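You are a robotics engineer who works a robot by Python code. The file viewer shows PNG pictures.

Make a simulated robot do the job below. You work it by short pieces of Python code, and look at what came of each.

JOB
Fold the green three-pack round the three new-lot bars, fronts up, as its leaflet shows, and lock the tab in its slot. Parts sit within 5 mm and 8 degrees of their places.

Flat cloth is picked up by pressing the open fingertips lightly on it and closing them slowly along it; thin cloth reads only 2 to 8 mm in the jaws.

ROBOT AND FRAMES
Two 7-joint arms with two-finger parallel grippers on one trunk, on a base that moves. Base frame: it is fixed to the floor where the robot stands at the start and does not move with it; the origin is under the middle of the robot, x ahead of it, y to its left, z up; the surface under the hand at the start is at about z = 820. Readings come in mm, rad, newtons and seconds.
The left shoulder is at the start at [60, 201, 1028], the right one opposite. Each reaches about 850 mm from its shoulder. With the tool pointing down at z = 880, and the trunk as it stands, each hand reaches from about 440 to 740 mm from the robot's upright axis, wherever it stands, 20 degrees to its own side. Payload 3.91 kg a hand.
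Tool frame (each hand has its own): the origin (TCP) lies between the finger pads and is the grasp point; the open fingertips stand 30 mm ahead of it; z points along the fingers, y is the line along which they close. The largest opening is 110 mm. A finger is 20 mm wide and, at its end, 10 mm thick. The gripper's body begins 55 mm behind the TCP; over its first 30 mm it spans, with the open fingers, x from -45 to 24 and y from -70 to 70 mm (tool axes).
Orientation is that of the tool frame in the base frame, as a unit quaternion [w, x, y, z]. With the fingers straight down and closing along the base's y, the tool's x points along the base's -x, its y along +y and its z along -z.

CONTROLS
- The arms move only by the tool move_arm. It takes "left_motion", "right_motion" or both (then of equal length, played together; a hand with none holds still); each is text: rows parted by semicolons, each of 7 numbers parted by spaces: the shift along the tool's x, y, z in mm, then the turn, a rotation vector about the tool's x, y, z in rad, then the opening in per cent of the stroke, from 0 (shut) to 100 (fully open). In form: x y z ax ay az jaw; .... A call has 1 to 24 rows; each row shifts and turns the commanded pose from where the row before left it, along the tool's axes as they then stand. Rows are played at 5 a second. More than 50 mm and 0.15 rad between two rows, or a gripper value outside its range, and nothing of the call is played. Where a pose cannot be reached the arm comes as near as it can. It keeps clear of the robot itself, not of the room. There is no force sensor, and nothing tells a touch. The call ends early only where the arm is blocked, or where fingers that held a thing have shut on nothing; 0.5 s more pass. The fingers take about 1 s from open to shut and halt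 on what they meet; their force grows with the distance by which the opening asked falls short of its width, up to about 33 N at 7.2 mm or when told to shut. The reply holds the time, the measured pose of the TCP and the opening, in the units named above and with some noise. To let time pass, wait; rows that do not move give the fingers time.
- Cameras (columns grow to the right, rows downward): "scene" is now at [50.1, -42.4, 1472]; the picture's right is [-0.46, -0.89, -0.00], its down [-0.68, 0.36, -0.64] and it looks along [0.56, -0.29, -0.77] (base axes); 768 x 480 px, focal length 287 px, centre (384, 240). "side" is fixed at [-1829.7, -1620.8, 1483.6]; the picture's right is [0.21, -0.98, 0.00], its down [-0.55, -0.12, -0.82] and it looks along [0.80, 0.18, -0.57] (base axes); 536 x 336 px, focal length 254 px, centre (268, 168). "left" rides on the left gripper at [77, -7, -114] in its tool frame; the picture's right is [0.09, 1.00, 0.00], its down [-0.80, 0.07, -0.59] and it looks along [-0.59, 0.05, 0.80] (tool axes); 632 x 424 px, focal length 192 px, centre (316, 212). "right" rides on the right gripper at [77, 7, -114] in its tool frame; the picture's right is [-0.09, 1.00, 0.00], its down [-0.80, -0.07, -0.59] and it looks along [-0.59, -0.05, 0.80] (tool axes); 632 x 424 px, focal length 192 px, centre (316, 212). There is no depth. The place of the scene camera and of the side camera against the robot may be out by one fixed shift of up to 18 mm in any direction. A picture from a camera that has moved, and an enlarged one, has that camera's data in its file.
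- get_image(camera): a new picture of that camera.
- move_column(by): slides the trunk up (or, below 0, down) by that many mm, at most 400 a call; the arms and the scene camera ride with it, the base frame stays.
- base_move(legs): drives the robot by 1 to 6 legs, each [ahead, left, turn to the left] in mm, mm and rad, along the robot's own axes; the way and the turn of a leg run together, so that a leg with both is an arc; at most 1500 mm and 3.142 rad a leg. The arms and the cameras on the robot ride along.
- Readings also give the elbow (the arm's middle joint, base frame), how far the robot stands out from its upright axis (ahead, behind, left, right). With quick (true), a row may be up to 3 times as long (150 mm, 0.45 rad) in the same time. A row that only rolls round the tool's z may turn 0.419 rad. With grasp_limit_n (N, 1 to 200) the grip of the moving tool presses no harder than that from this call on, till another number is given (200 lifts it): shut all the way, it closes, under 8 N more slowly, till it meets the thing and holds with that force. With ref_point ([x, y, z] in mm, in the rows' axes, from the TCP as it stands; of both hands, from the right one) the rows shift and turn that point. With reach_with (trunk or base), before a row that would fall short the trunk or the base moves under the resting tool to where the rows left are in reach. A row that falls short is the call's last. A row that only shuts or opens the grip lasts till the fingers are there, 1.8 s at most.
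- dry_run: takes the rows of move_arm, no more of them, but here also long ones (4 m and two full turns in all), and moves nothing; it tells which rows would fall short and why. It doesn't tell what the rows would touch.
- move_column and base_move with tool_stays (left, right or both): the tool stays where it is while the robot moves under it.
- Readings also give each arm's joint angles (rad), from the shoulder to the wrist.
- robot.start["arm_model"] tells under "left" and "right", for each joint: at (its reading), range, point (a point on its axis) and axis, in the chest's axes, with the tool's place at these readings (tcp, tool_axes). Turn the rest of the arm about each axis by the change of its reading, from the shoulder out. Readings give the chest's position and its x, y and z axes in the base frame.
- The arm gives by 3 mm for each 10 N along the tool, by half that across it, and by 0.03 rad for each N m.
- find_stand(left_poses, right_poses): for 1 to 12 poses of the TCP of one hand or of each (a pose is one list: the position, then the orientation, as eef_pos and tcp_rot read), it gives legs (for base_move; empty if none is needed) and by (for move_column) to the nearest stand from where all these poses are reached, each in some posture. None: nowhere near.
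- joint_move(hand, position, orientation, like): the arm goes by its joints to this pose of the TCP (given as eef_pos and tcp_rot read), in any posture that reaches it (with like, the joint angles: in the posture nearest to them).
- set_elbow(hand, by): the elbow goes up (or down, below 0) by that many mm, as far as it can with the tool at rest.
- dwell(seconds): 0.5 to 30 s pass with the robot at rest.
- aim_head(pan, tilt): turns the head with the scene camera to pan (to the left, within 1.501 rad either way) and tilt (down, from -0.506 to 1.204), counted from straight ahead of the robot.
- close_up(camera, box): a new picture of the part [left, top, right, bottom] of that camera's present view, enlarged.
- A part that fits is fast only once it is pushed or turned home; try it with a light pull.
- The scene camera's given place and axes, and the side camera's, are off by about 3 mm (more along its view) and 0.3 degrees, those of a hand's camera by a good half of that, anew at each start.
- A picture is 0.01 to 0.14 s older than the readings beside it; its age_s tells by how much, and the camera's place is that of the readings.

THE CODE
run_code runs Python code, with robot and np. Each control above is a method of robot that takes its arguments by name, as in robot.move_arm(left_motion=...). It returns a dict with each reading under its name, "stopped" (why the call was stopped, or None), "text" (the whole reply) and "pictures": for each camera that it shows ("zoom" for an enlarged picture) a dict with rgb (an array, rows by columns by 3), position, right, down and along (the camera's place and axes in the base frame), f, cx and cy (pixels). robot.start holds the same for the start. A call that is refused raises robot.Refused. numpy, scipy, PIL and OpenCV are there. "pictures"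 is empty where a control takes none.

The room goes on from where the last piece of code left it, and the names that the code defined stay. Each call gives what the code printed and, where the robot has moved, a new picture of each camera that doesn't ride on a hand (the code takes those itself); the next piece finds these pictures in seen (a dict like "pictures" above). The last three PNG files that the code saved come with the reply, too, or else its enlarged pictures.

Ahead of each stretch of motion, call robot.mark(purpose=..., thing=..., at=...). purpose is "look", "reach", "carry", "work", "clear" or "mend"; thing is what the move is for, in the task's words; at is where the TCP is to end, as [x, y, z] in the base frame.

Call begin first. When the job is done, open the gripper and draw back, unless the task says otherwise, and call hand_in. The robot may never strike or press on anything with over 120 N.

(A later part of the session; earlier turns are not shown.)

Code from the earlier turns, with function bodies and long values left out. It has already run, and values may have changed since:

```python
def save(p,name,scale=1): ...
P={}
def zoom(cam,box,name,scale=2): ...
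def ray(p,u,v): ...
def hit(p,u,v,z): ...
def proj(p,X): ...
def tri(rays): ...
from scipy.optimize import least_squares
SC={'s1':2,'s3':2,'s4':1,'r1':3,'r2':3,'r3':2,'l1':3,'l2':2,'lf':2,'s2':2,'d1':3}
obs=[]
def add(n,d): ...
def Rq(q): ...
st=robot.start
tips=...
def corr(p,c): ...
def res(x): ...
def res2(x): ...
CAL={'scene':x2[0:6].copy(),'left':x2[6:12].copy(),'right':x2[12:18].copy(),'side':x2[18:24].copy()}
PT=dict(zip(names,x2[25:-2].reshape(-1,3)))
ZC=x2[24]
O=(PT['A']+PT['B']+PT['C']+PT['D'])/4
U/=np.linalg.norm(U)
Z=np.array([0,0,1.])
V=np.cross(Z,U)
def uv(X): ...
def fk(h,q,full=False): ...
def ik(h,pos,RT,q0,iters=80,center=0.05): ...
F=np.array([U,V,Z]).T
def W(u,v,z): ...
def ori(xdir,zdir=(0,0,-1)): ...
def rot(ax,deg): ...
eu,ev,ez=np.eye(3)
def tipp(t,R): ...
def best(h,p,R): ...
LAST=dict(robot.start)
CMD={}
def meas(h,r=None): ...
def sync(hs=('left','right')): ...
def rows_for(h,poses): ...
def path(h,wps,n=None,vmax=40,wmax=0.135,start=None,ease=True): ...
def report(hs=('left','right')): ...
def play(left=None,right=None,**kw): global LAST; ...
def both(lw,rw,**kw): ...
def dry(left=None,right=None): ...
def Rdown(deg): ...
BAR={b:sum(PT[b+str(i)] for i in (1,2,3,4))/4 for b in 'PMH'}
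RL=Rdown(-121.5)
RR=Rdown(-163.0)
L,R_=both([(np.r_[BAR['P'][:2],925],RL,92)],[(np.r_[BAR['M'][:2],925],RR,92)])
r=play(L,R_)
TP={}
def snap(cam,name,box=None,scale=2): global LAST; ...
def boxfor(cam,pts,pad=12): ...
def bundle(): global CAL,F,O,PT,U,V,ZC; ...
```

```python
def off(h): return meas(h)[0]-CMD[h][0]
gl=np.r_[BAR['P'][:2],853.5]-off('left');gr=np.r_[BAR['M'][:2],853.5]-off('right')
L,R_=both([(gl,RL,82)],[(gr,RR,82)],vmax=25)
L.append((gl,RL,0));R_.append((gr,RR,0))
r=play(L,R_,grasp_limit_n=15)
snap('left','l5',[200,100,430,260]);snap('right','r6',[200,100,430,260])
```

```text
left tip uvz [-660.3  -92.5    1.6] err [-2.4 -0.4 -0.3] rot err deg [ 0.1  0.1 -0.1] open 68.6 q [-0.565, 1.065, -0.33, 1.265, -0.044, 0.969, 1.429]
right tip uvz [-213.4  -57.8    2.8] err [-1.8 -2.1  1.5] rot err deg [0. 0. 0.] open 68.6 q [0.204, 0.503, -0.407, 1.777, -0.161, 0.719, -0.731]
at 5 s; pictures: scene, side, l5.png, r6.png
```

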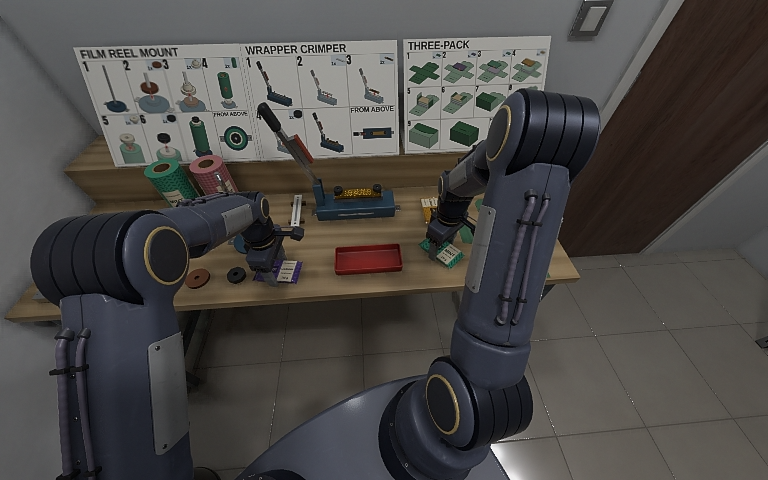

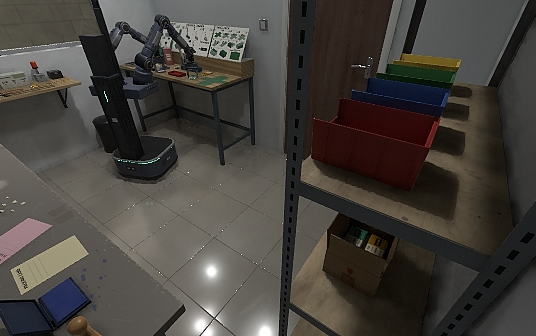

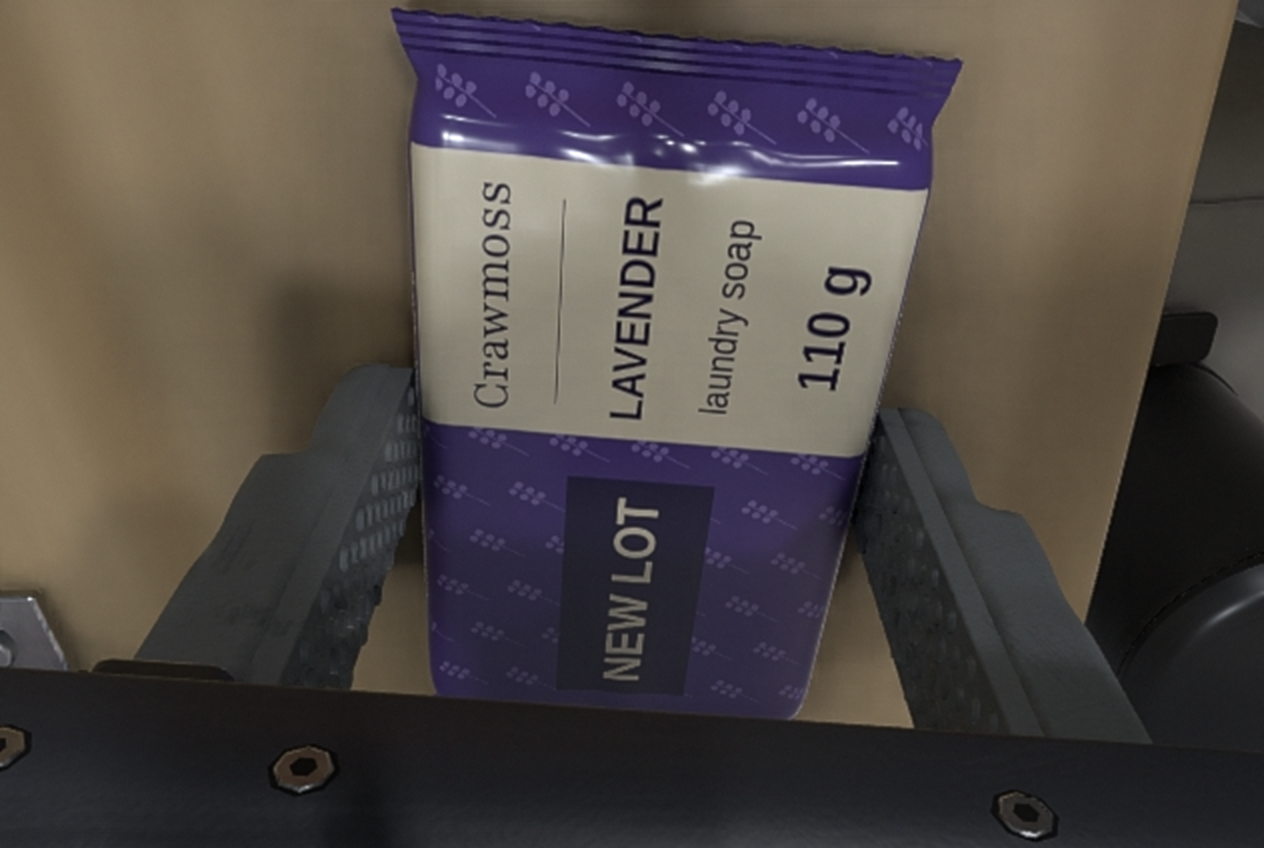

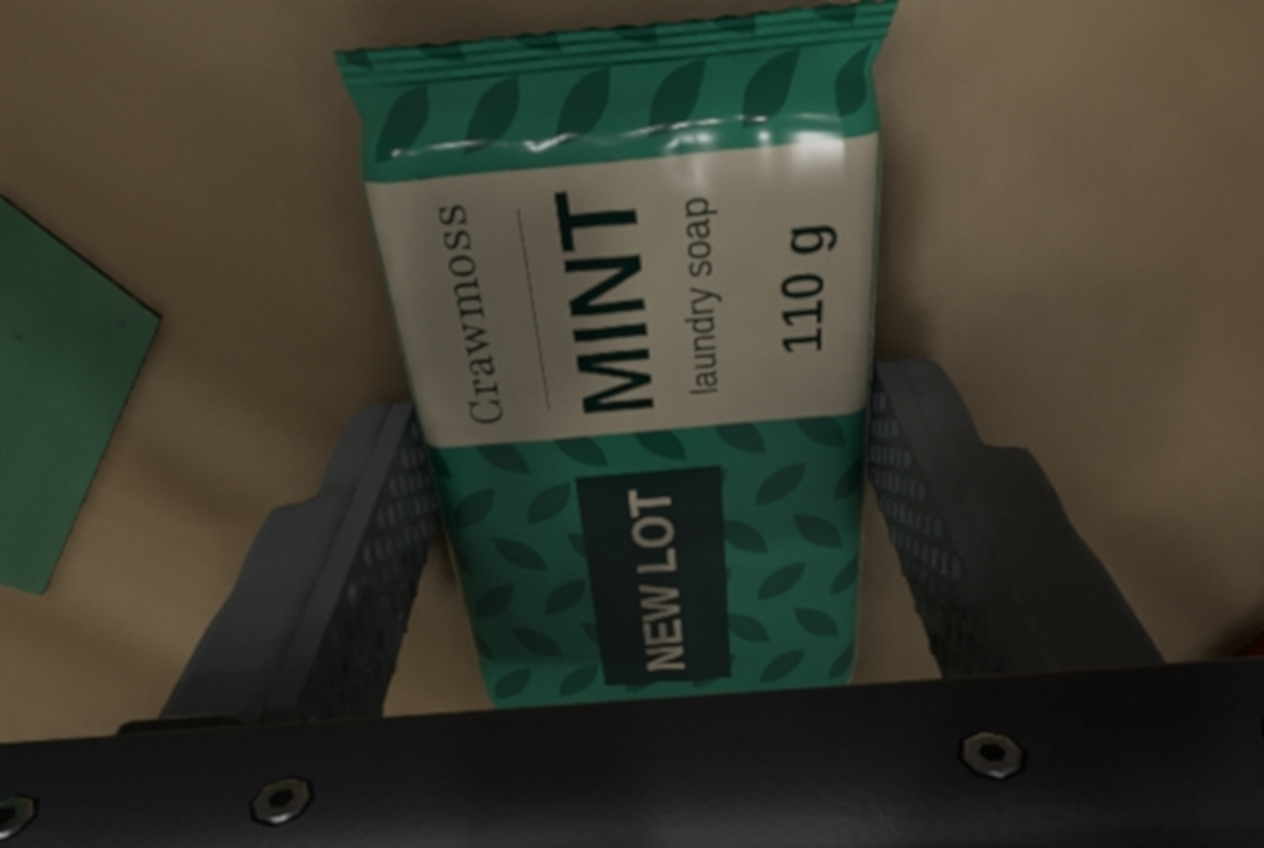

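```python
GZ={h:meas(h)[0][2] for h in ('left','right')}
def inhand(h,name,d,b):
    q=corr(P[name],CAL[h]);p,R=TP[name][h];out=[]
    a=(PT[b+'1']+PT[b+'2']-PT[b+'3']-PT[b+'4']);Rb=Rdown(np.degrees(np.arctan2(a[1],a[0])))
    for k,(u_,v_) in d.items():
        X=hit(q,u_/SC[name],v_/SC[name],PT[k][2]);out.append(R.T@(X-p)-Rb.T@(PT[k]-BAR[b]))
    print(np.array(out).T);return np.mean(out,0)
IH={}
IH['P']=inhand('left','l5',{'P1':(390,7),'P2':(963,60),'p1':(568,476),'p2':(715,487),'p3':(685,696),'p4':(555,689)},'P')
IH['M']=inhand('right','r6',{'M1':(332,51),'m1':(575,477),'m2':(722,465),'m3':(732,678),'m4':(603,686)},'M')
robot.mark(purpose='carry',thing='lavender bar to the carton, mint bar along',at=list(W(0,0,33)))
sync()
L,R_=both([(CMD['left'][0]+[0,0,70],RL,0)],[(CMD['right'][0]+[0,0,70],RR,0)],vmax=25)
play(L,R_)
def leg_to(xy,th):
    x,y,h=LAST['robot x, y, heading'];d=rot(ez,-np.degrees(h))[:2,:2]@(np.array(xy)-[x,y]);w=th-h
    M=np.eye(2) if abs(w)<1e-6 else np.array([[np.sin(w),-(1-np.cos(w))],[1-np.cos(w),np.sin(w)]])/w
    return [*map(float,np.linalg.solve(M,d)),float(w)]
leg=leg_to(W(0,-535,0)[:2],np.arctan2(V[1],V[0]));print(leg)
LAST=robot.base_move(legs=[leg]);print(LAST['text']);sync();report()
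LAST=robot.aim_head(pan=0,tilt=0.9)
snap('left','l6',None,2)
```

```text
[[ 0.9  0.9  0.8  0.4  0.5  0.8]
 [-0.3 -0.3 -0.1  0.1  0.4 -0.4]
 [25.3 25.3 25.4 25.4 25.5 25.5]]
[[-0.3  0.1  0.1 -0.1 -0.5]
 [-1.3 -1.2 -0.9 -0.7 -1.5]
 [26.9 26.9 26.9 26.9 26.9]]
left tip uvz [-657.2  -94.3   72. ] err [ 3.  -1.8  0.4] rot err deg [-0.   0.  -0.1] open 68.6 q [-0.613, 0.956, -0.342, 1.227, -0.051, 1.122, 1.436]
right tip uvz [-212.3  -57.1   70.3] err [ 1.2  0.7 -2.5] rot err deg [-0.1  0.1  0. ] open 68.6 q [0.133, 0.361, -0.417, 1.731, -0.201, 0.911, -0.7]
[-29.656243471457845, -453.428150524766, -0.39727060364285427]
time: 8.4
left_eef_pos: [542.3, -44.0, 924.7]
left_tcp_rot: [-0.001, -0.477, 0.879, 0.002]
left_opening: 38.2
left_joint angles: [-0.614, 0.962, -0.342, 1.22, -0.049, 1.131, 1.44]
left_elbow: [288.8, 78.4, 1266.7]
right_eef_pos: [393.5, -464.2, 920.9]
right_tcp_rot: [0.0, -0.134, 0.991, 0.002]
right_opening: 68.6
right_joint angles: [0.133, 0.363, -0.417, 1.733, -0.201, 0.909, -0.7]
right_elbow: [165.1, -363.3, 1316.5]
trunk travel left (down, up): [-472.0, 118.0]
robot x, y, heading: [-2.4, -30.4, -0.031]
stands out: [606.0, 287.0, 297.0, 482.0]
chest position: [-0.7, -32.8, 1027.1]
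chest axes: [[0.9996, -0.0283, -0.0022], [0.0283, 0.9996, 0.0011], [0.0021, -0.0012, 1.0]]
head pan, tilt: [-0.482, 0.878]
stopped in leg 1: the held thing left the tool; the commanded pose is now the measured one
left tip uvz [-612.7  -78.9   73.1] err [0. 0. 0.] rot err deg [0. 0. 0.] open 38.2 q [-0.614, 0.962, -0.342, 1.22, -0.049, 1.131, 1.44]
right tip uvz [-167.7  -53.9   69.3] err [0. 0. 0.] rot err deg [0. 0. 0.] open 68.6 q [0.133, 0.363, -0.417, 1.733, -0.201, 0.909, -0.7]
at 10 s; pictures: scene, side, l6.png
```

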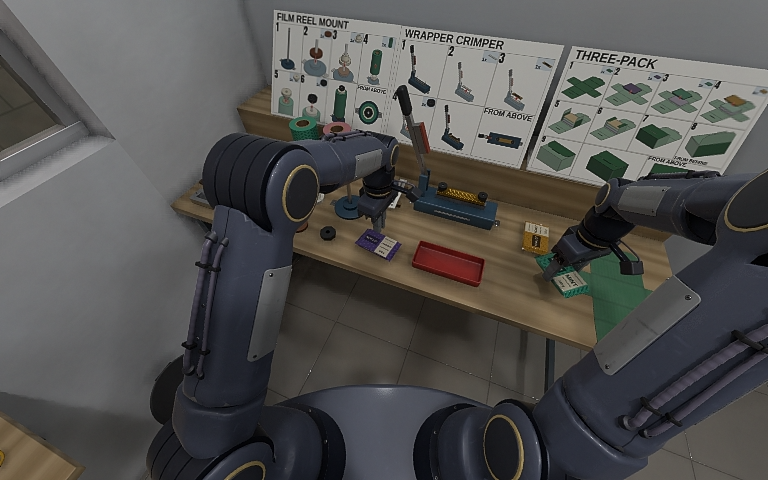

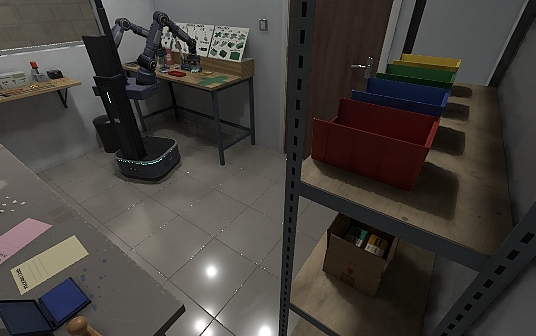

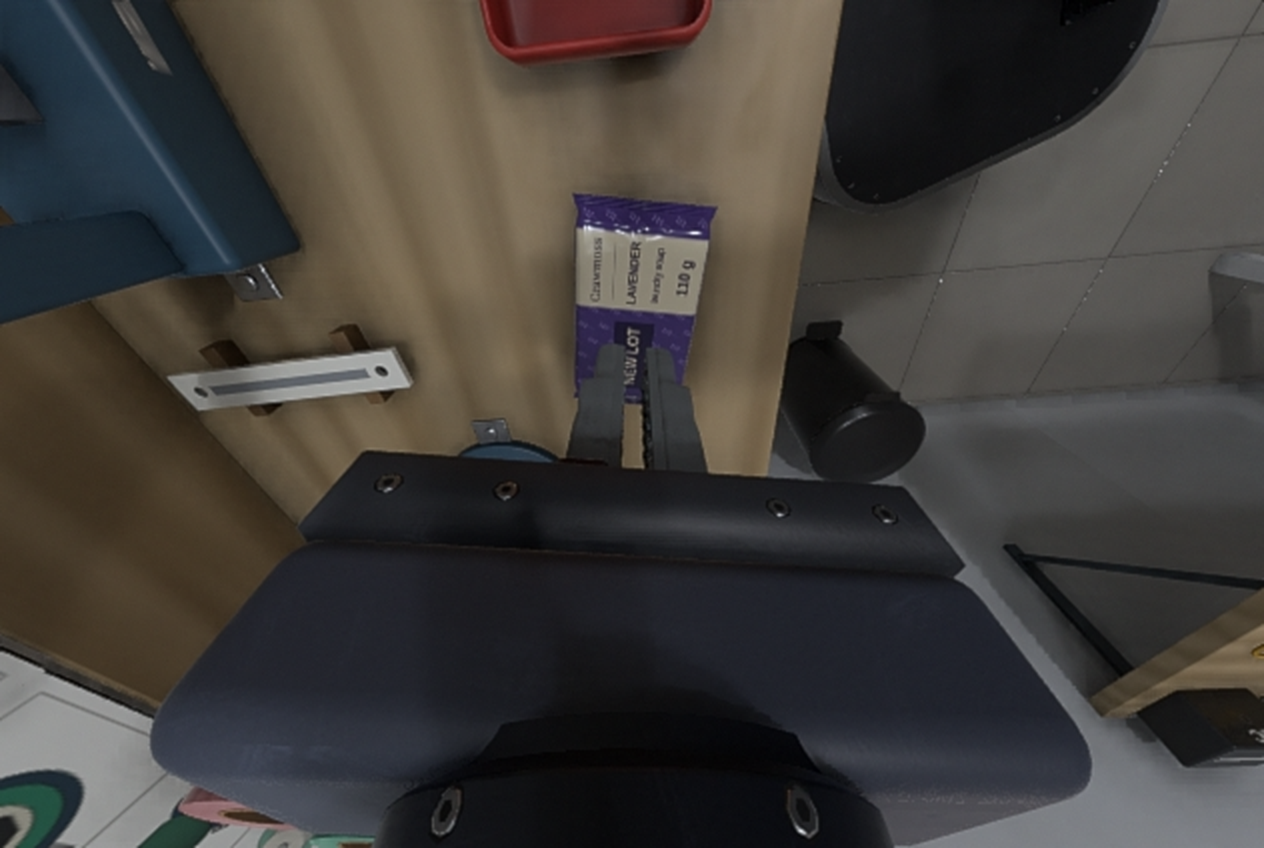

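```python
print(LAST['text'])
snap('right','r7',[200,100,430,260])
snap('left','l7',[230,70,410,210],2)
snap('side','d2',boxfor('side',[meas('right')[0]+[0,0,-20]],12),3)
```

```text
time: 9.9
left_eef_pos: [542.8, -42.8, 924.6]
left_tcp_rot: [-0.003, -0.477, 0.879, 0.001]
left_opening: 5.0
left_joint angles: [-0.611, 0.958, -0.34, 1.223, -0.045, 1.127, 1.436]
left_elbow: [285.7, 78.3, 1265.0]
right_eef_pos: [393.6, -464.0, 921.0]
right_tcp_rot: [0.0, -0.134, 0.991, 0.002]
right_opening: 68.6
right_joint angles: [0.133, 0.363, -0.417, 1.733, -0.201, 0.909, -0.7]
right_elbow: [165.1, -363.3, 1316.5]
trunk travel left (down, up): [-472.0, 118.0]
robot x, y, heading: [-2.4, -30.3, -0.031]
stands out: [606.0, 287.0, 297.0, 482.0]
chest position: [-0.7, -32.6, 1027.1]
chest axes: [[0.9996, -0.0282, -0.0022], [0.0283, 0.9996, 0.001], [0.0021, -0.0011, 1.0]]
head pan, tilt: [-0.002, 0.899]
at 10 s; pictures: r7.png, l7.png, d2.png
```

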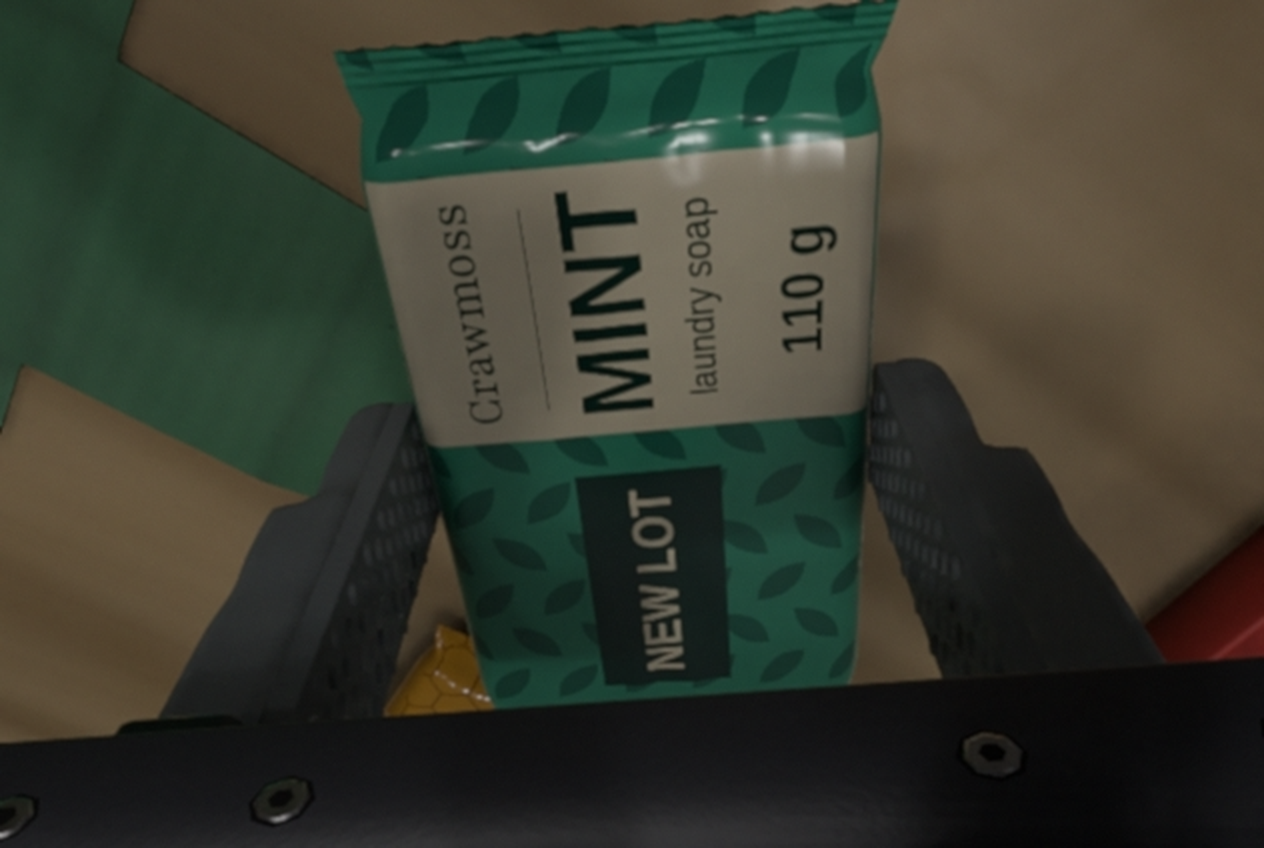

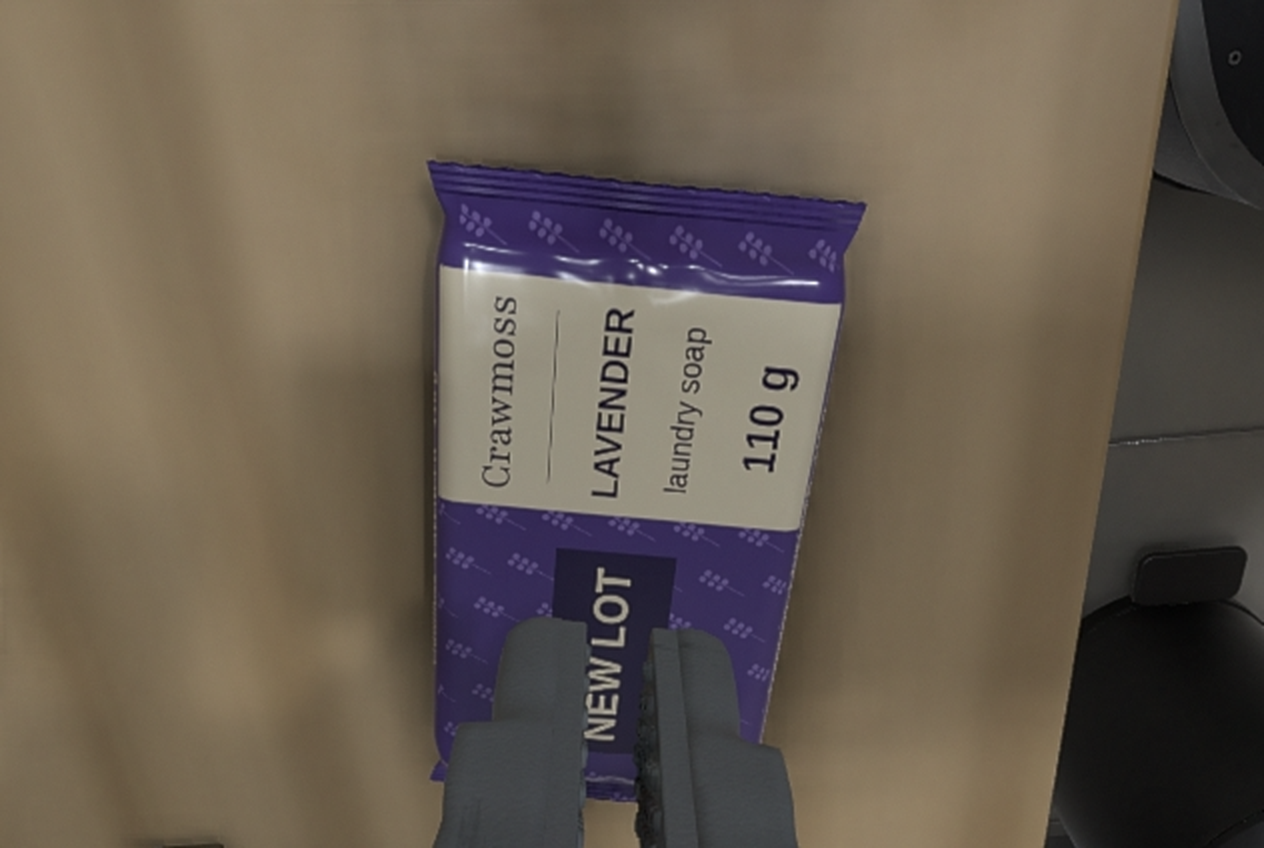

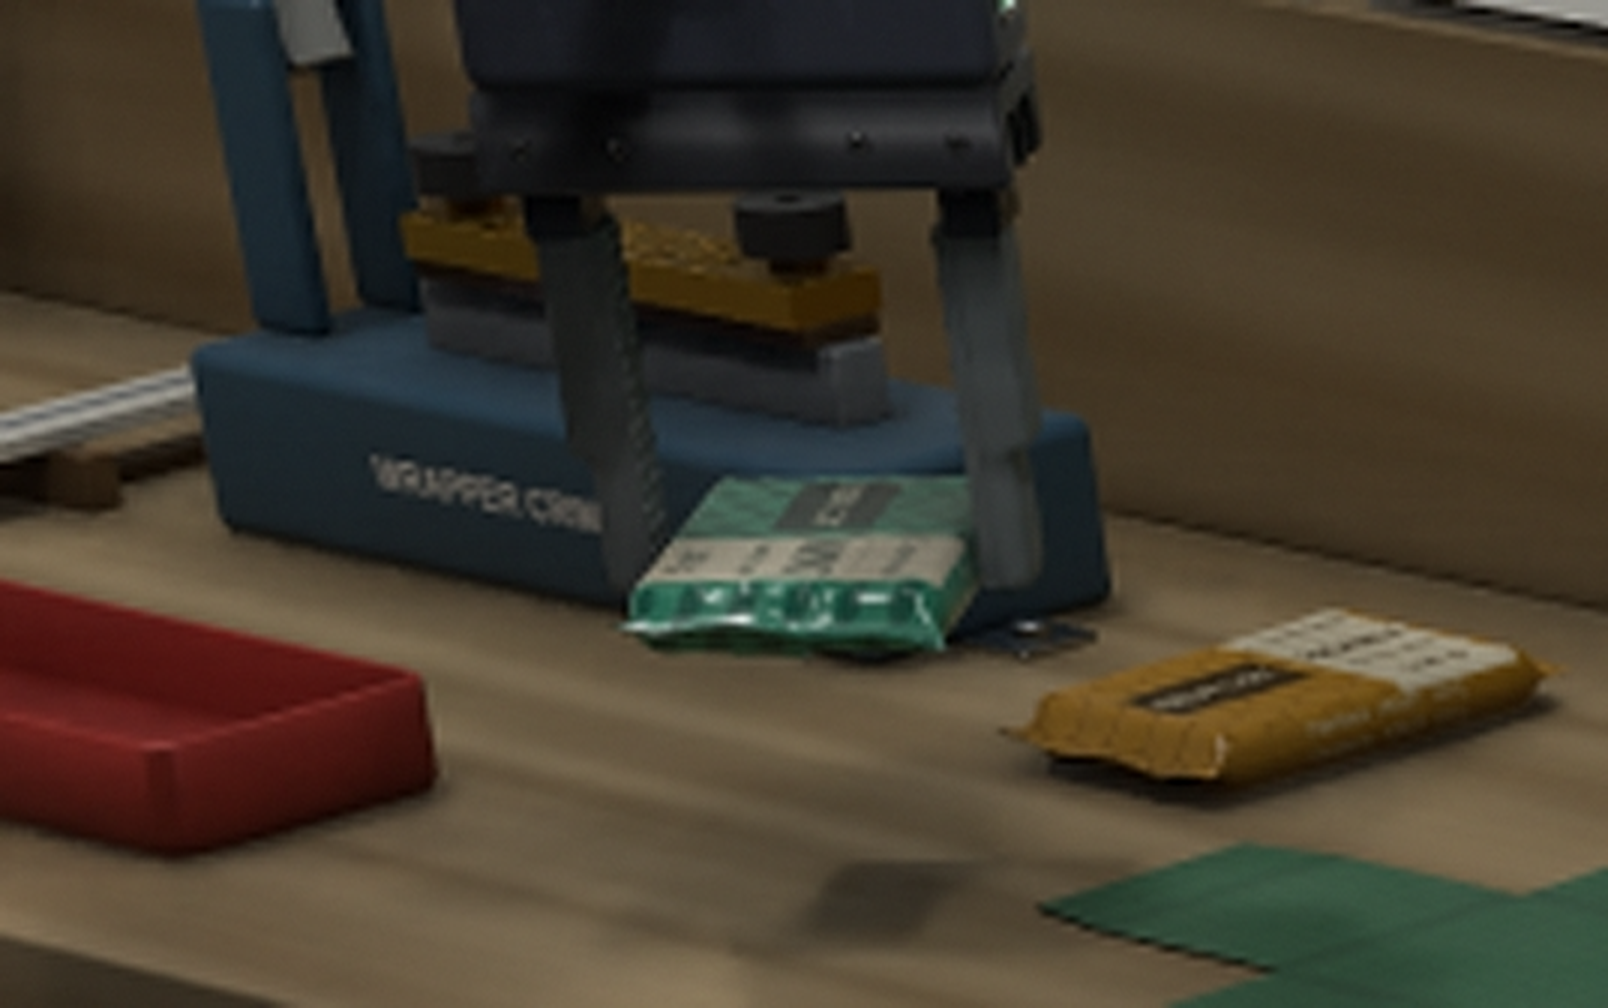

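```python
def barmodel(b):
    a=(PT[b+'1']+PT[b+'2']-PT[b+'3']-PT[b+'4']);Rb=rot(ez,np.degrees(np.arctan2(a[1],a[0])))
    return {k:Rb.T@(PT[k]-BAR[b]) for k in PT if k[0] in (b,b.lower()) and k[1:].isdigit()}
BM={b:barmodel(b) for b in 'PMH'};ZB={b:BAR[b][2] for b in 'PMH'}
def fitbar(b,name,d,z=None):
    q=corr(P[name],CAL[P[name]['cam']]);K=list(d);M=np.array([BM[b][k] for k in K]);px=np.array([d[k] for k in K])/SC[name]
    def res(x): return np.r_[(proj(q,M@rot(ez,x[3]).T+x[:3])-px).ravel()*SC[name]/2,0 if z is None else (x[2]-z)*5]
    c=hit(q,*px.mean(0),z or 830)
    s=min((least_squares(res,np.r_[c,a]) for a in (-110,0,110)),key=lambda s:s.cost)
    print(b,s.x,'uv',uv(s.x[:3]),'yaw vs carton',round(s.x[3]-np.degrees(np.arctan2(U[1],U[0])),2),'rms',np.sqrt(np.mean(s.fun**2)).round(2));return s.x
xb=fitbar('P','l7',{'P1':(427,159),'P2':(867,203),'P4':(429,779),'p1':(557,547),'p2':(677,558)})
robot.mark(purpose='mend',thing='lavender bar that slipped',at=[xb[0],xb[1],852.5])
RL=Rdown(xb[3]);g=np.r_[xb[:2],852.5];p0=CMD['left'][0]
L=path('left',[(g+[0,0,30],RL,90),(g,RL,90)],n=9)
L=[(p,R,90) for p,R,o in L]
L.append((g,RL,0))
play(L,grasp_limit_n=28)
snap('left','l8',[200,100,430,260])
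```

```text
P [ 541.6  -40.3  827.4 -123.2] uv [-615.8  -80.9    5.8] yaw vs carton -10.46 rms 0.41
left tip uvz [-615.1  -80.6    0.9] err [0.7 0.1 0. ] rot err deg [ 0.3 -0.1  0.1] open 68.5 q [-0.571, 1.058, -0.335, 1.288, -0.04, 0.951, 1.428]
at 13 s; pictures: scene, side, l8.png
```

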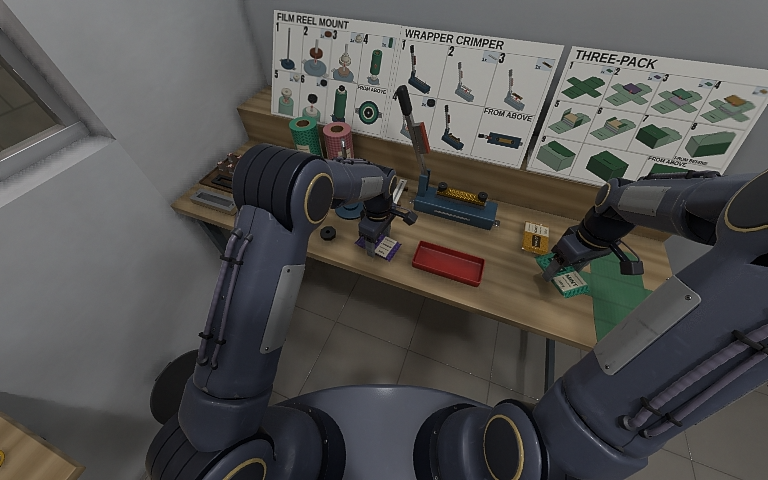

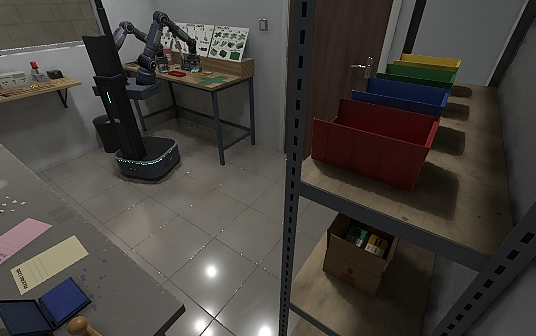

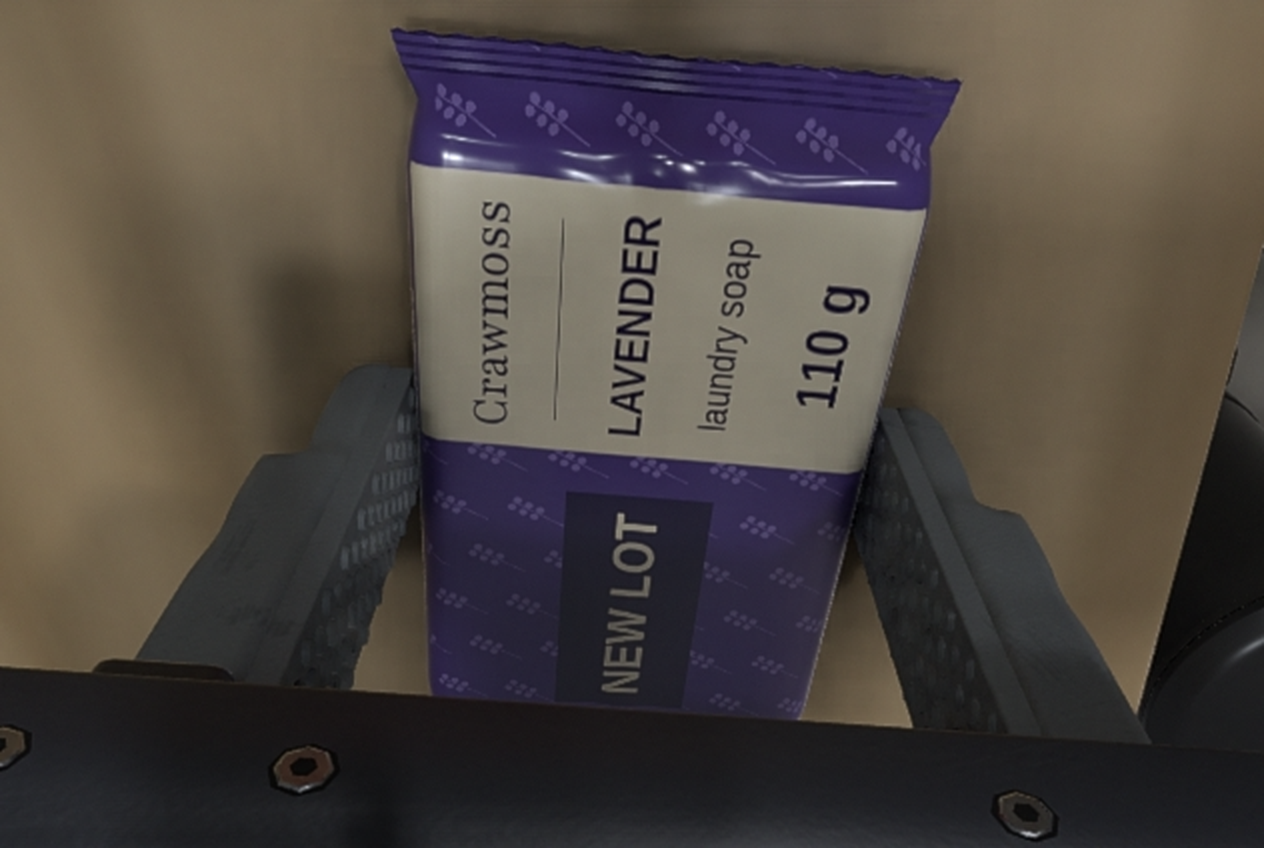

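```python
xb=fitbar('P','l8',{'P1':(390,27),'P2':(962,81),'p1':(567,491),'p2':(713,503),'p3':(683,709),'p4':(554,702)})
p,R=TP['l8']['left'];IH['P']=R.T@(xb[:3]-p);GZ['left']=p[2];print(IH)
robot.mark(purpose='carry',thing='lavender bar to the carton, mint bar along',at=[float(a) for a in W(0,0,32)])
L,R_=both([(CMD['left'][0]+[0,0,65],RL,0)],[(CMD['right'][0],CMD['right'][1],0)],vmax=22)
play(L,R_,grasp_limit_n=28)
def drive(legs,**kw):
    global LAST
    a=LAST['robot x, y, heading'];LAST=robot.base_move(legs=legs,**kw);b=LAST['robot x, y, heading']
    Rz=rot(ez,np.degrees(b[2]-a[2]))
    for h in CMD: CMD[h]=[Rz@(CMD[h][0]-[a[0],a[1],0])+[b[0],b[1],0],Rz@CMD[h][1],CMD[h][2]]
    print(LAST['text']);report()
drive([leg_to(W(0,-535,0)[:2],np.arctan2(V[1],V[0]))])
snap('left','l9',[110,0,520,290],3)
```

```text
P [ 543.2  -40.6  827.6 -123.2] uv [-616.1  -79.3    6. ] yaw vs carton -10.47 rms 0.54
{'P': array([-1.3, -1.2, 24.9]), 'M': array([-0.2, -1.1, 26.9])}
left tip uvz [-619.   -78.4   65.6] err [-3.1  2.4 -0.3] rot err deg [0.2 0.  0.1] open 68.4 q [-0.606, 0.96, -0.347, 1.241, -0.047, 1.1, 1.428]
right tip uvz [-168.4  -54.5   69.6] err [-0.8 -0.5  0.3] rot err deg [-0.1 -0.1  0. ] open 68.2 q [0.131, 0.363, -0.417, 1.735, -0.201, 0.909, -0.696]
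time: 17.9
left_eef_pos: [395.7, -633.7, 917.6]
left_tcp_rot: [0.0, -0.313, 0.95, -0.001]
left_opening: 68.4
left_joint angles: [-0.606, 0.96, -0.347, 1.241, -0.047, 1.1, 1.428]
left_elbow: [200.7, -435.0, 1263.8]
right_eef_pos: [107.3, -979.4, 921.4]
right_tcp_rot: [-0.001, 0.044, 0.999, 0.002]
right_opening: 68.2
right_joint angles: [0.131, 0.363, -0.417, 1.735, -0.201, 0.911, -0.698]
right_elbow: [-70.5, -801.9, 1321.0]
trunk travel left (down, up): [-472.0, 118.0]
robot x, y, heading: [-113.8, -436.0, -0.384]
stands out: [607.0, 287.0, 296.0, 482.0]
chest position: [-111.5, -438.3, 1028.3]
chest axes: [[0.9265, -0.3763, -0.0022], [0.3763, 0.9265, 0.0013], [0.0015, -0.0021, 1.0]]
head pan, tilt: [-0.002, 0.899]
left tip uvz [-12.   13.6  66. ] err [-0.7  2.5  0.1] rot err deg [ 0.1 -0.1 -0.1] open 68.4 q [-0.606, 0.96, -0.347, 1.241, -0.047, 1.1, 1.428]
right tip uvz [ 418.1 -119.1   69.8] err [-0.4 -0.6  0.5] rot err deg [-0.1 -0.1 -0.2] open 68.2 q [0.131, 0.363, -0.417, 1.735, -0.201, 0.911, -0.698]
at 18 s; pictures: scene, side, l9.png
```

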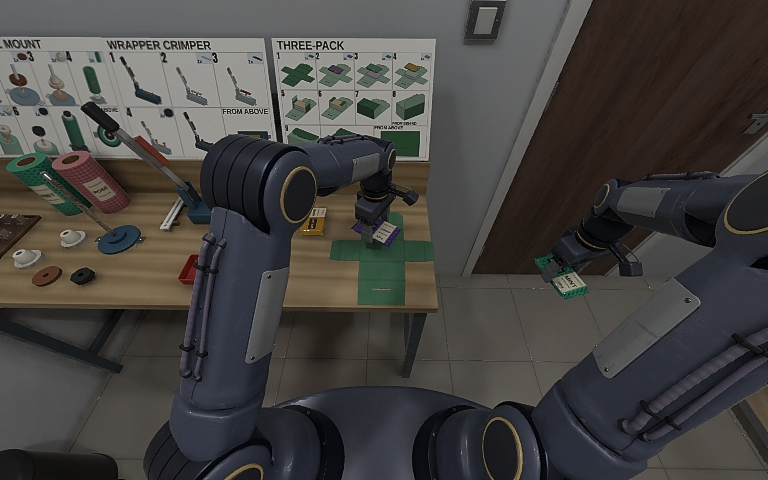

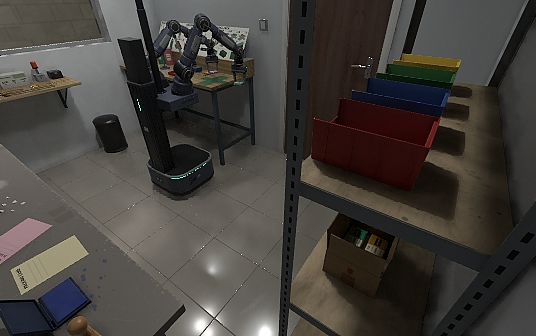

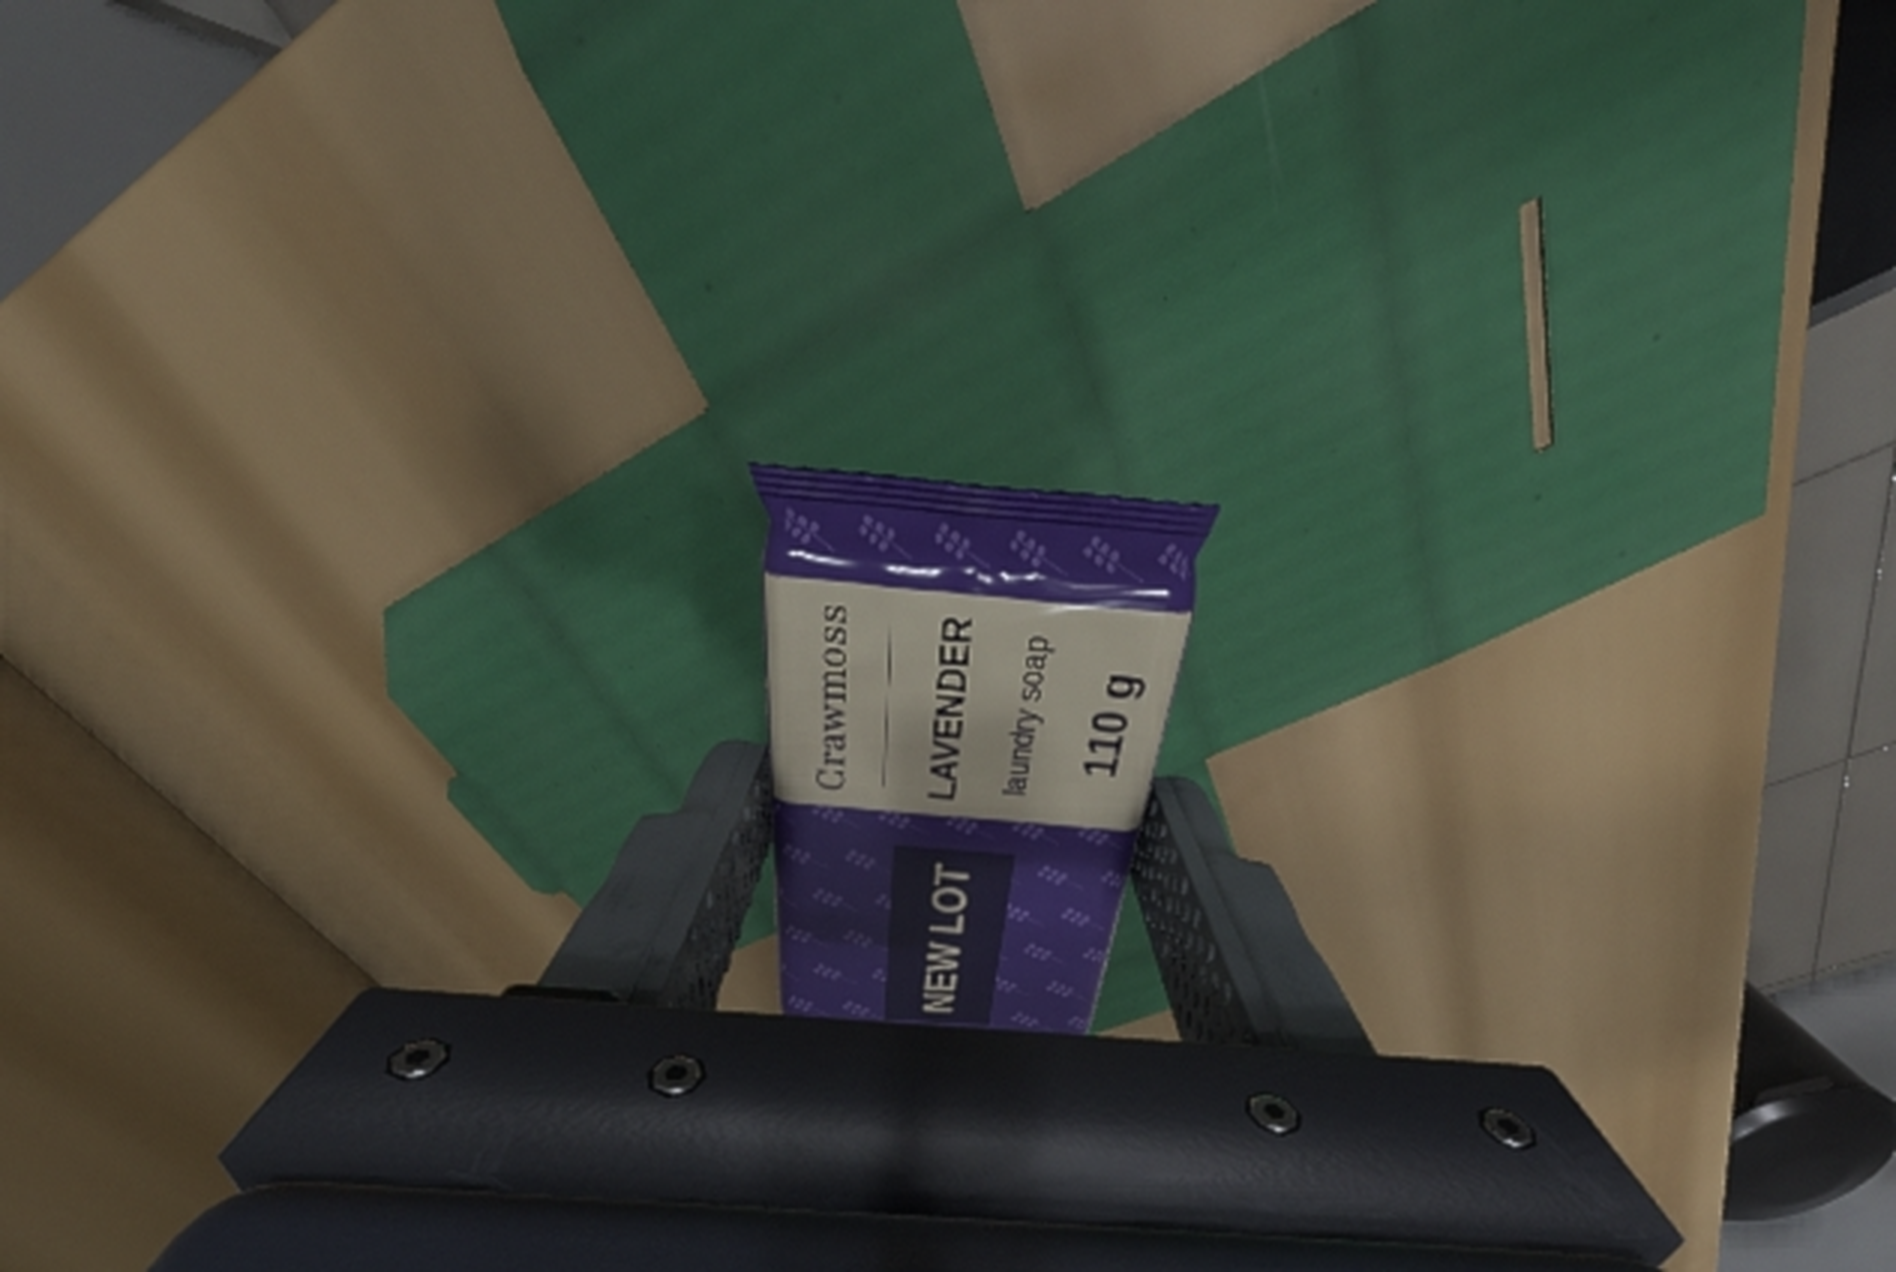

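```python
def show(name,d,z=0):
    q=corr(P[name],CAL[P[name]['cam']])
    for k,(a,b) in d.items(): print(k,uv(hit(q,a/SC[name],b/SC[name],ZC+z)),uv(PT[k]) if k in PT else '')
d9={'B':(708,408),'C':(1028,212),'D':(1205,760),'Fl':(1764,513),'Kr1':(384,609),'Kr2':(387,694),'slotR':(1531,200),'slotL':(1545,448)}
show('l9',d9)
show('l9',{'s1':(1519,206),'s2':(1542,195),'s3':(1555,444),'s4':(1535,452),'t0':(457,776),'t1':(449,781),'t2':(447,797),'t3':(533,891),'t4':(556,895),'t5':(566,892),'fc1':(1357,10),'fc2':(1440,657),'rc':(505,545),'riser':(0,655),'riser2':(380,985)})
snap('scene','s6',[320,200,445,315],2)
```

```text
B [64.4 35.2  0. ] [61.8 36.4 -0.1]
C [ 64.2 -37.5   0. ] [ 61.8 -36.7   0. ]
D [-59.1 -36.7   0. ] [-62.  -36.3   0. ]
Fl [ -54.9 -165.6    0. ] [ -57.5 -164.8    0. ]
Kr1 [ 64.3 129.3   0. ] [ 61.7 131.    0. ]
Kr2 [ 48.8 145.3   0. ] [ 45.1 146.7   0. ]
slotR [  24.9 -122.5    0. ] [  22.4 -121.5   -0. ]
slotL [ -19.9 -122.4    0. ] [ -22.4 -121.6    0. ]
s1 [  24.9 -120.5    0. ] 
s2 [  24.8 -124.4    0. ] 
s3 [ -20.1 -124.4    0. ] 
s4 [ -19.8 -120.4    0. ] 
t0 [ 23.9 146.4   0. ] 
t1 [ 23.8 149.5   0. ] 
t2 [ 20.4 153.6   0. ] 
t3 [-13.8 154.1   0. ] 
t4 [-17.9 148.9   0. ] 
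t5 [-18.3 145.5   0. ] 
fc1 [ 64.  -97.8   0. ] 
fc2 [-57.4 -96.4   0. ] 
rc [62.6 93.   0. ] 
riser [ 97.7 223.9   0. ] 
riser2 [-20.5 224.2   0. ]
at 18 s; pictures: s6.png
```

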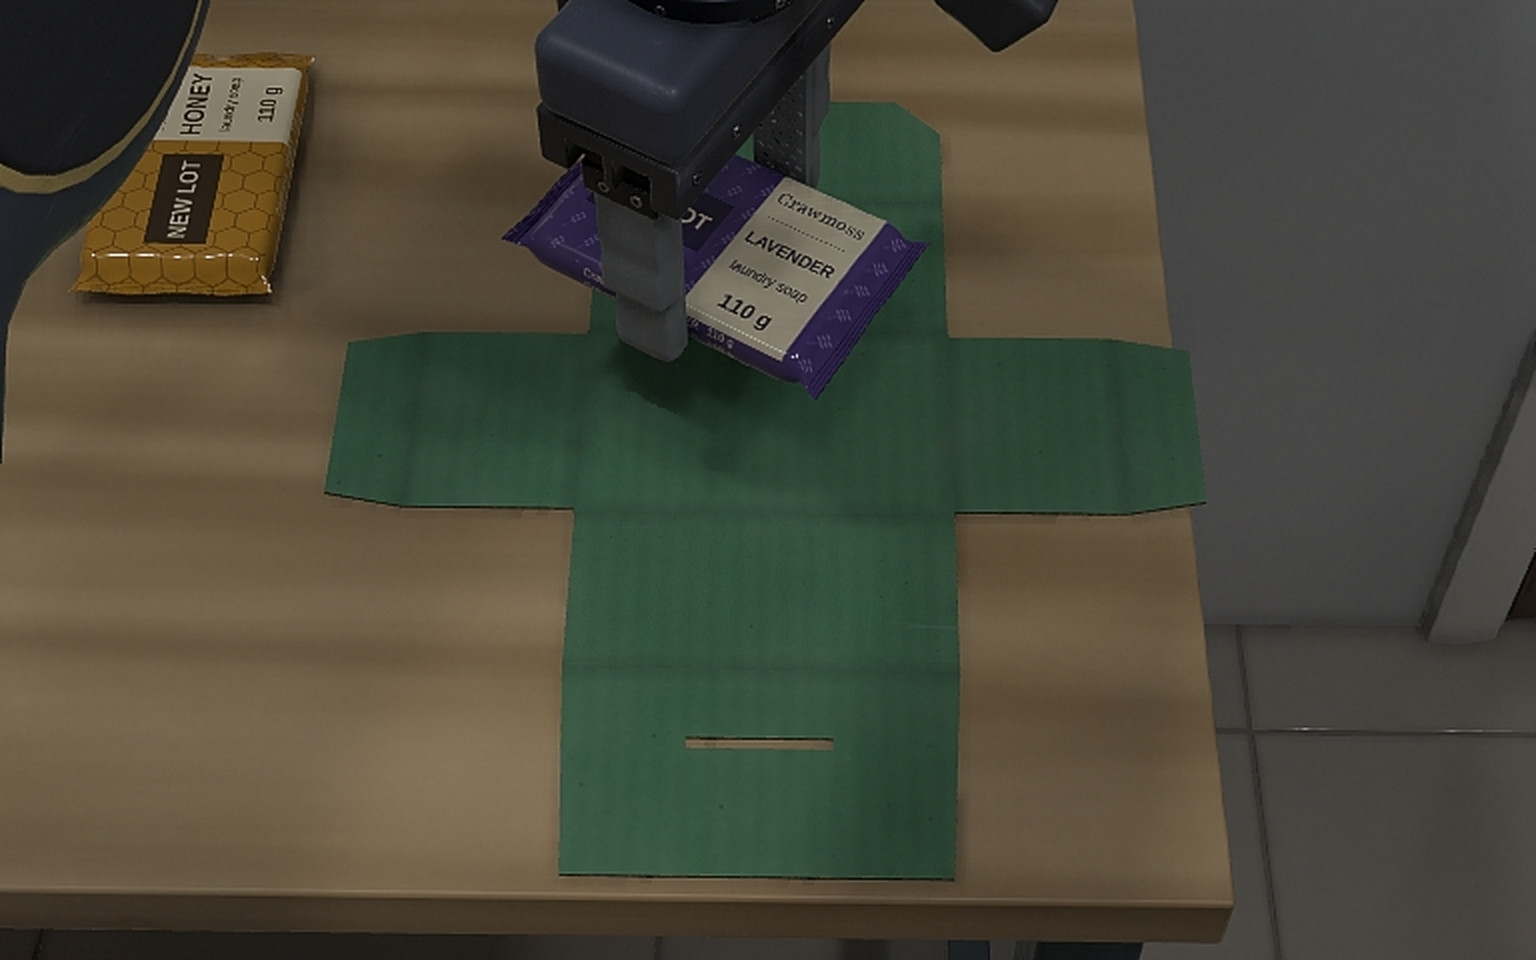

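```python
d6={'A':(589,334),'B':(948,338),'C':(955,512),'D':(574,508),'Lb':(348,342),'Lf':(325,492),'Rb':(1189,351),'Rf':(1206,502),'Fl':(559,874),'Kr1':(939,134),'Kr2':(895,102),'slotL':(686,743),'slotR':(833,744)}
show('s6',d6)
RU=F@ori(eu)
tl=W(2.3,-0.8,0)-RU@IH['P'];tl[2]=GZ['left']+1.3
play(path('left',[(tl+[0,0,8],RU,0)],vmax=20))
snap('left','l10',[110,0,520,290],3)
snap('scene','s7',[345,215,420,280],2)
```

```text
A [-59.2  35.8   0. ] [-61.6  36.7  -0.1]
B [64.  35.6  0. ] [61.8 36.4 -0.1]
C [ 64.2 -36.4   0. ] [ 61.8 -36.7   0. ]
D [-59.4 -36.4   0. ] [-62.  -36.3   0. ]
Lb [-141.6   31.3    0. ] [-143.6   30.6    0. ]
Lf [-141.2  -31.1    0. ] [-143.4  -31.2   -0.1]
Rb [146.1  31.    0. ] [142.9  31.1  -0. ]
Rf [145.9 -31.5  -0. ] [142.5 -31.7   0.1]
Fl [ -55.1 -165.2    0. ] [ -57.5 -164.8    0. ]
Kr1 [ 63.6 131.4   0. ] [ 61.7 131.    0. ]
Kr2 [ 47.6 147.5   0. ] [ 45.1 146.7   0. ]
slotL [ -19.8 -121.8    0. ] [ -22.4 -121.6    0. ]
slotR [  24.7 -121.6   -0. ] [  22.4 -121.5   -0. ]
left tip uvz [ 2.   1.9 10.1] err [-1.5  3.9 -0.1] rot err deg [-0.   0.2 -0.4] open 68.4 q [-0.675, 1.065, -0.456, 1.309, 0.091, 0.962, 1.909]
at 20 s; pictures: scene, side, l10.png, s7.png
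```

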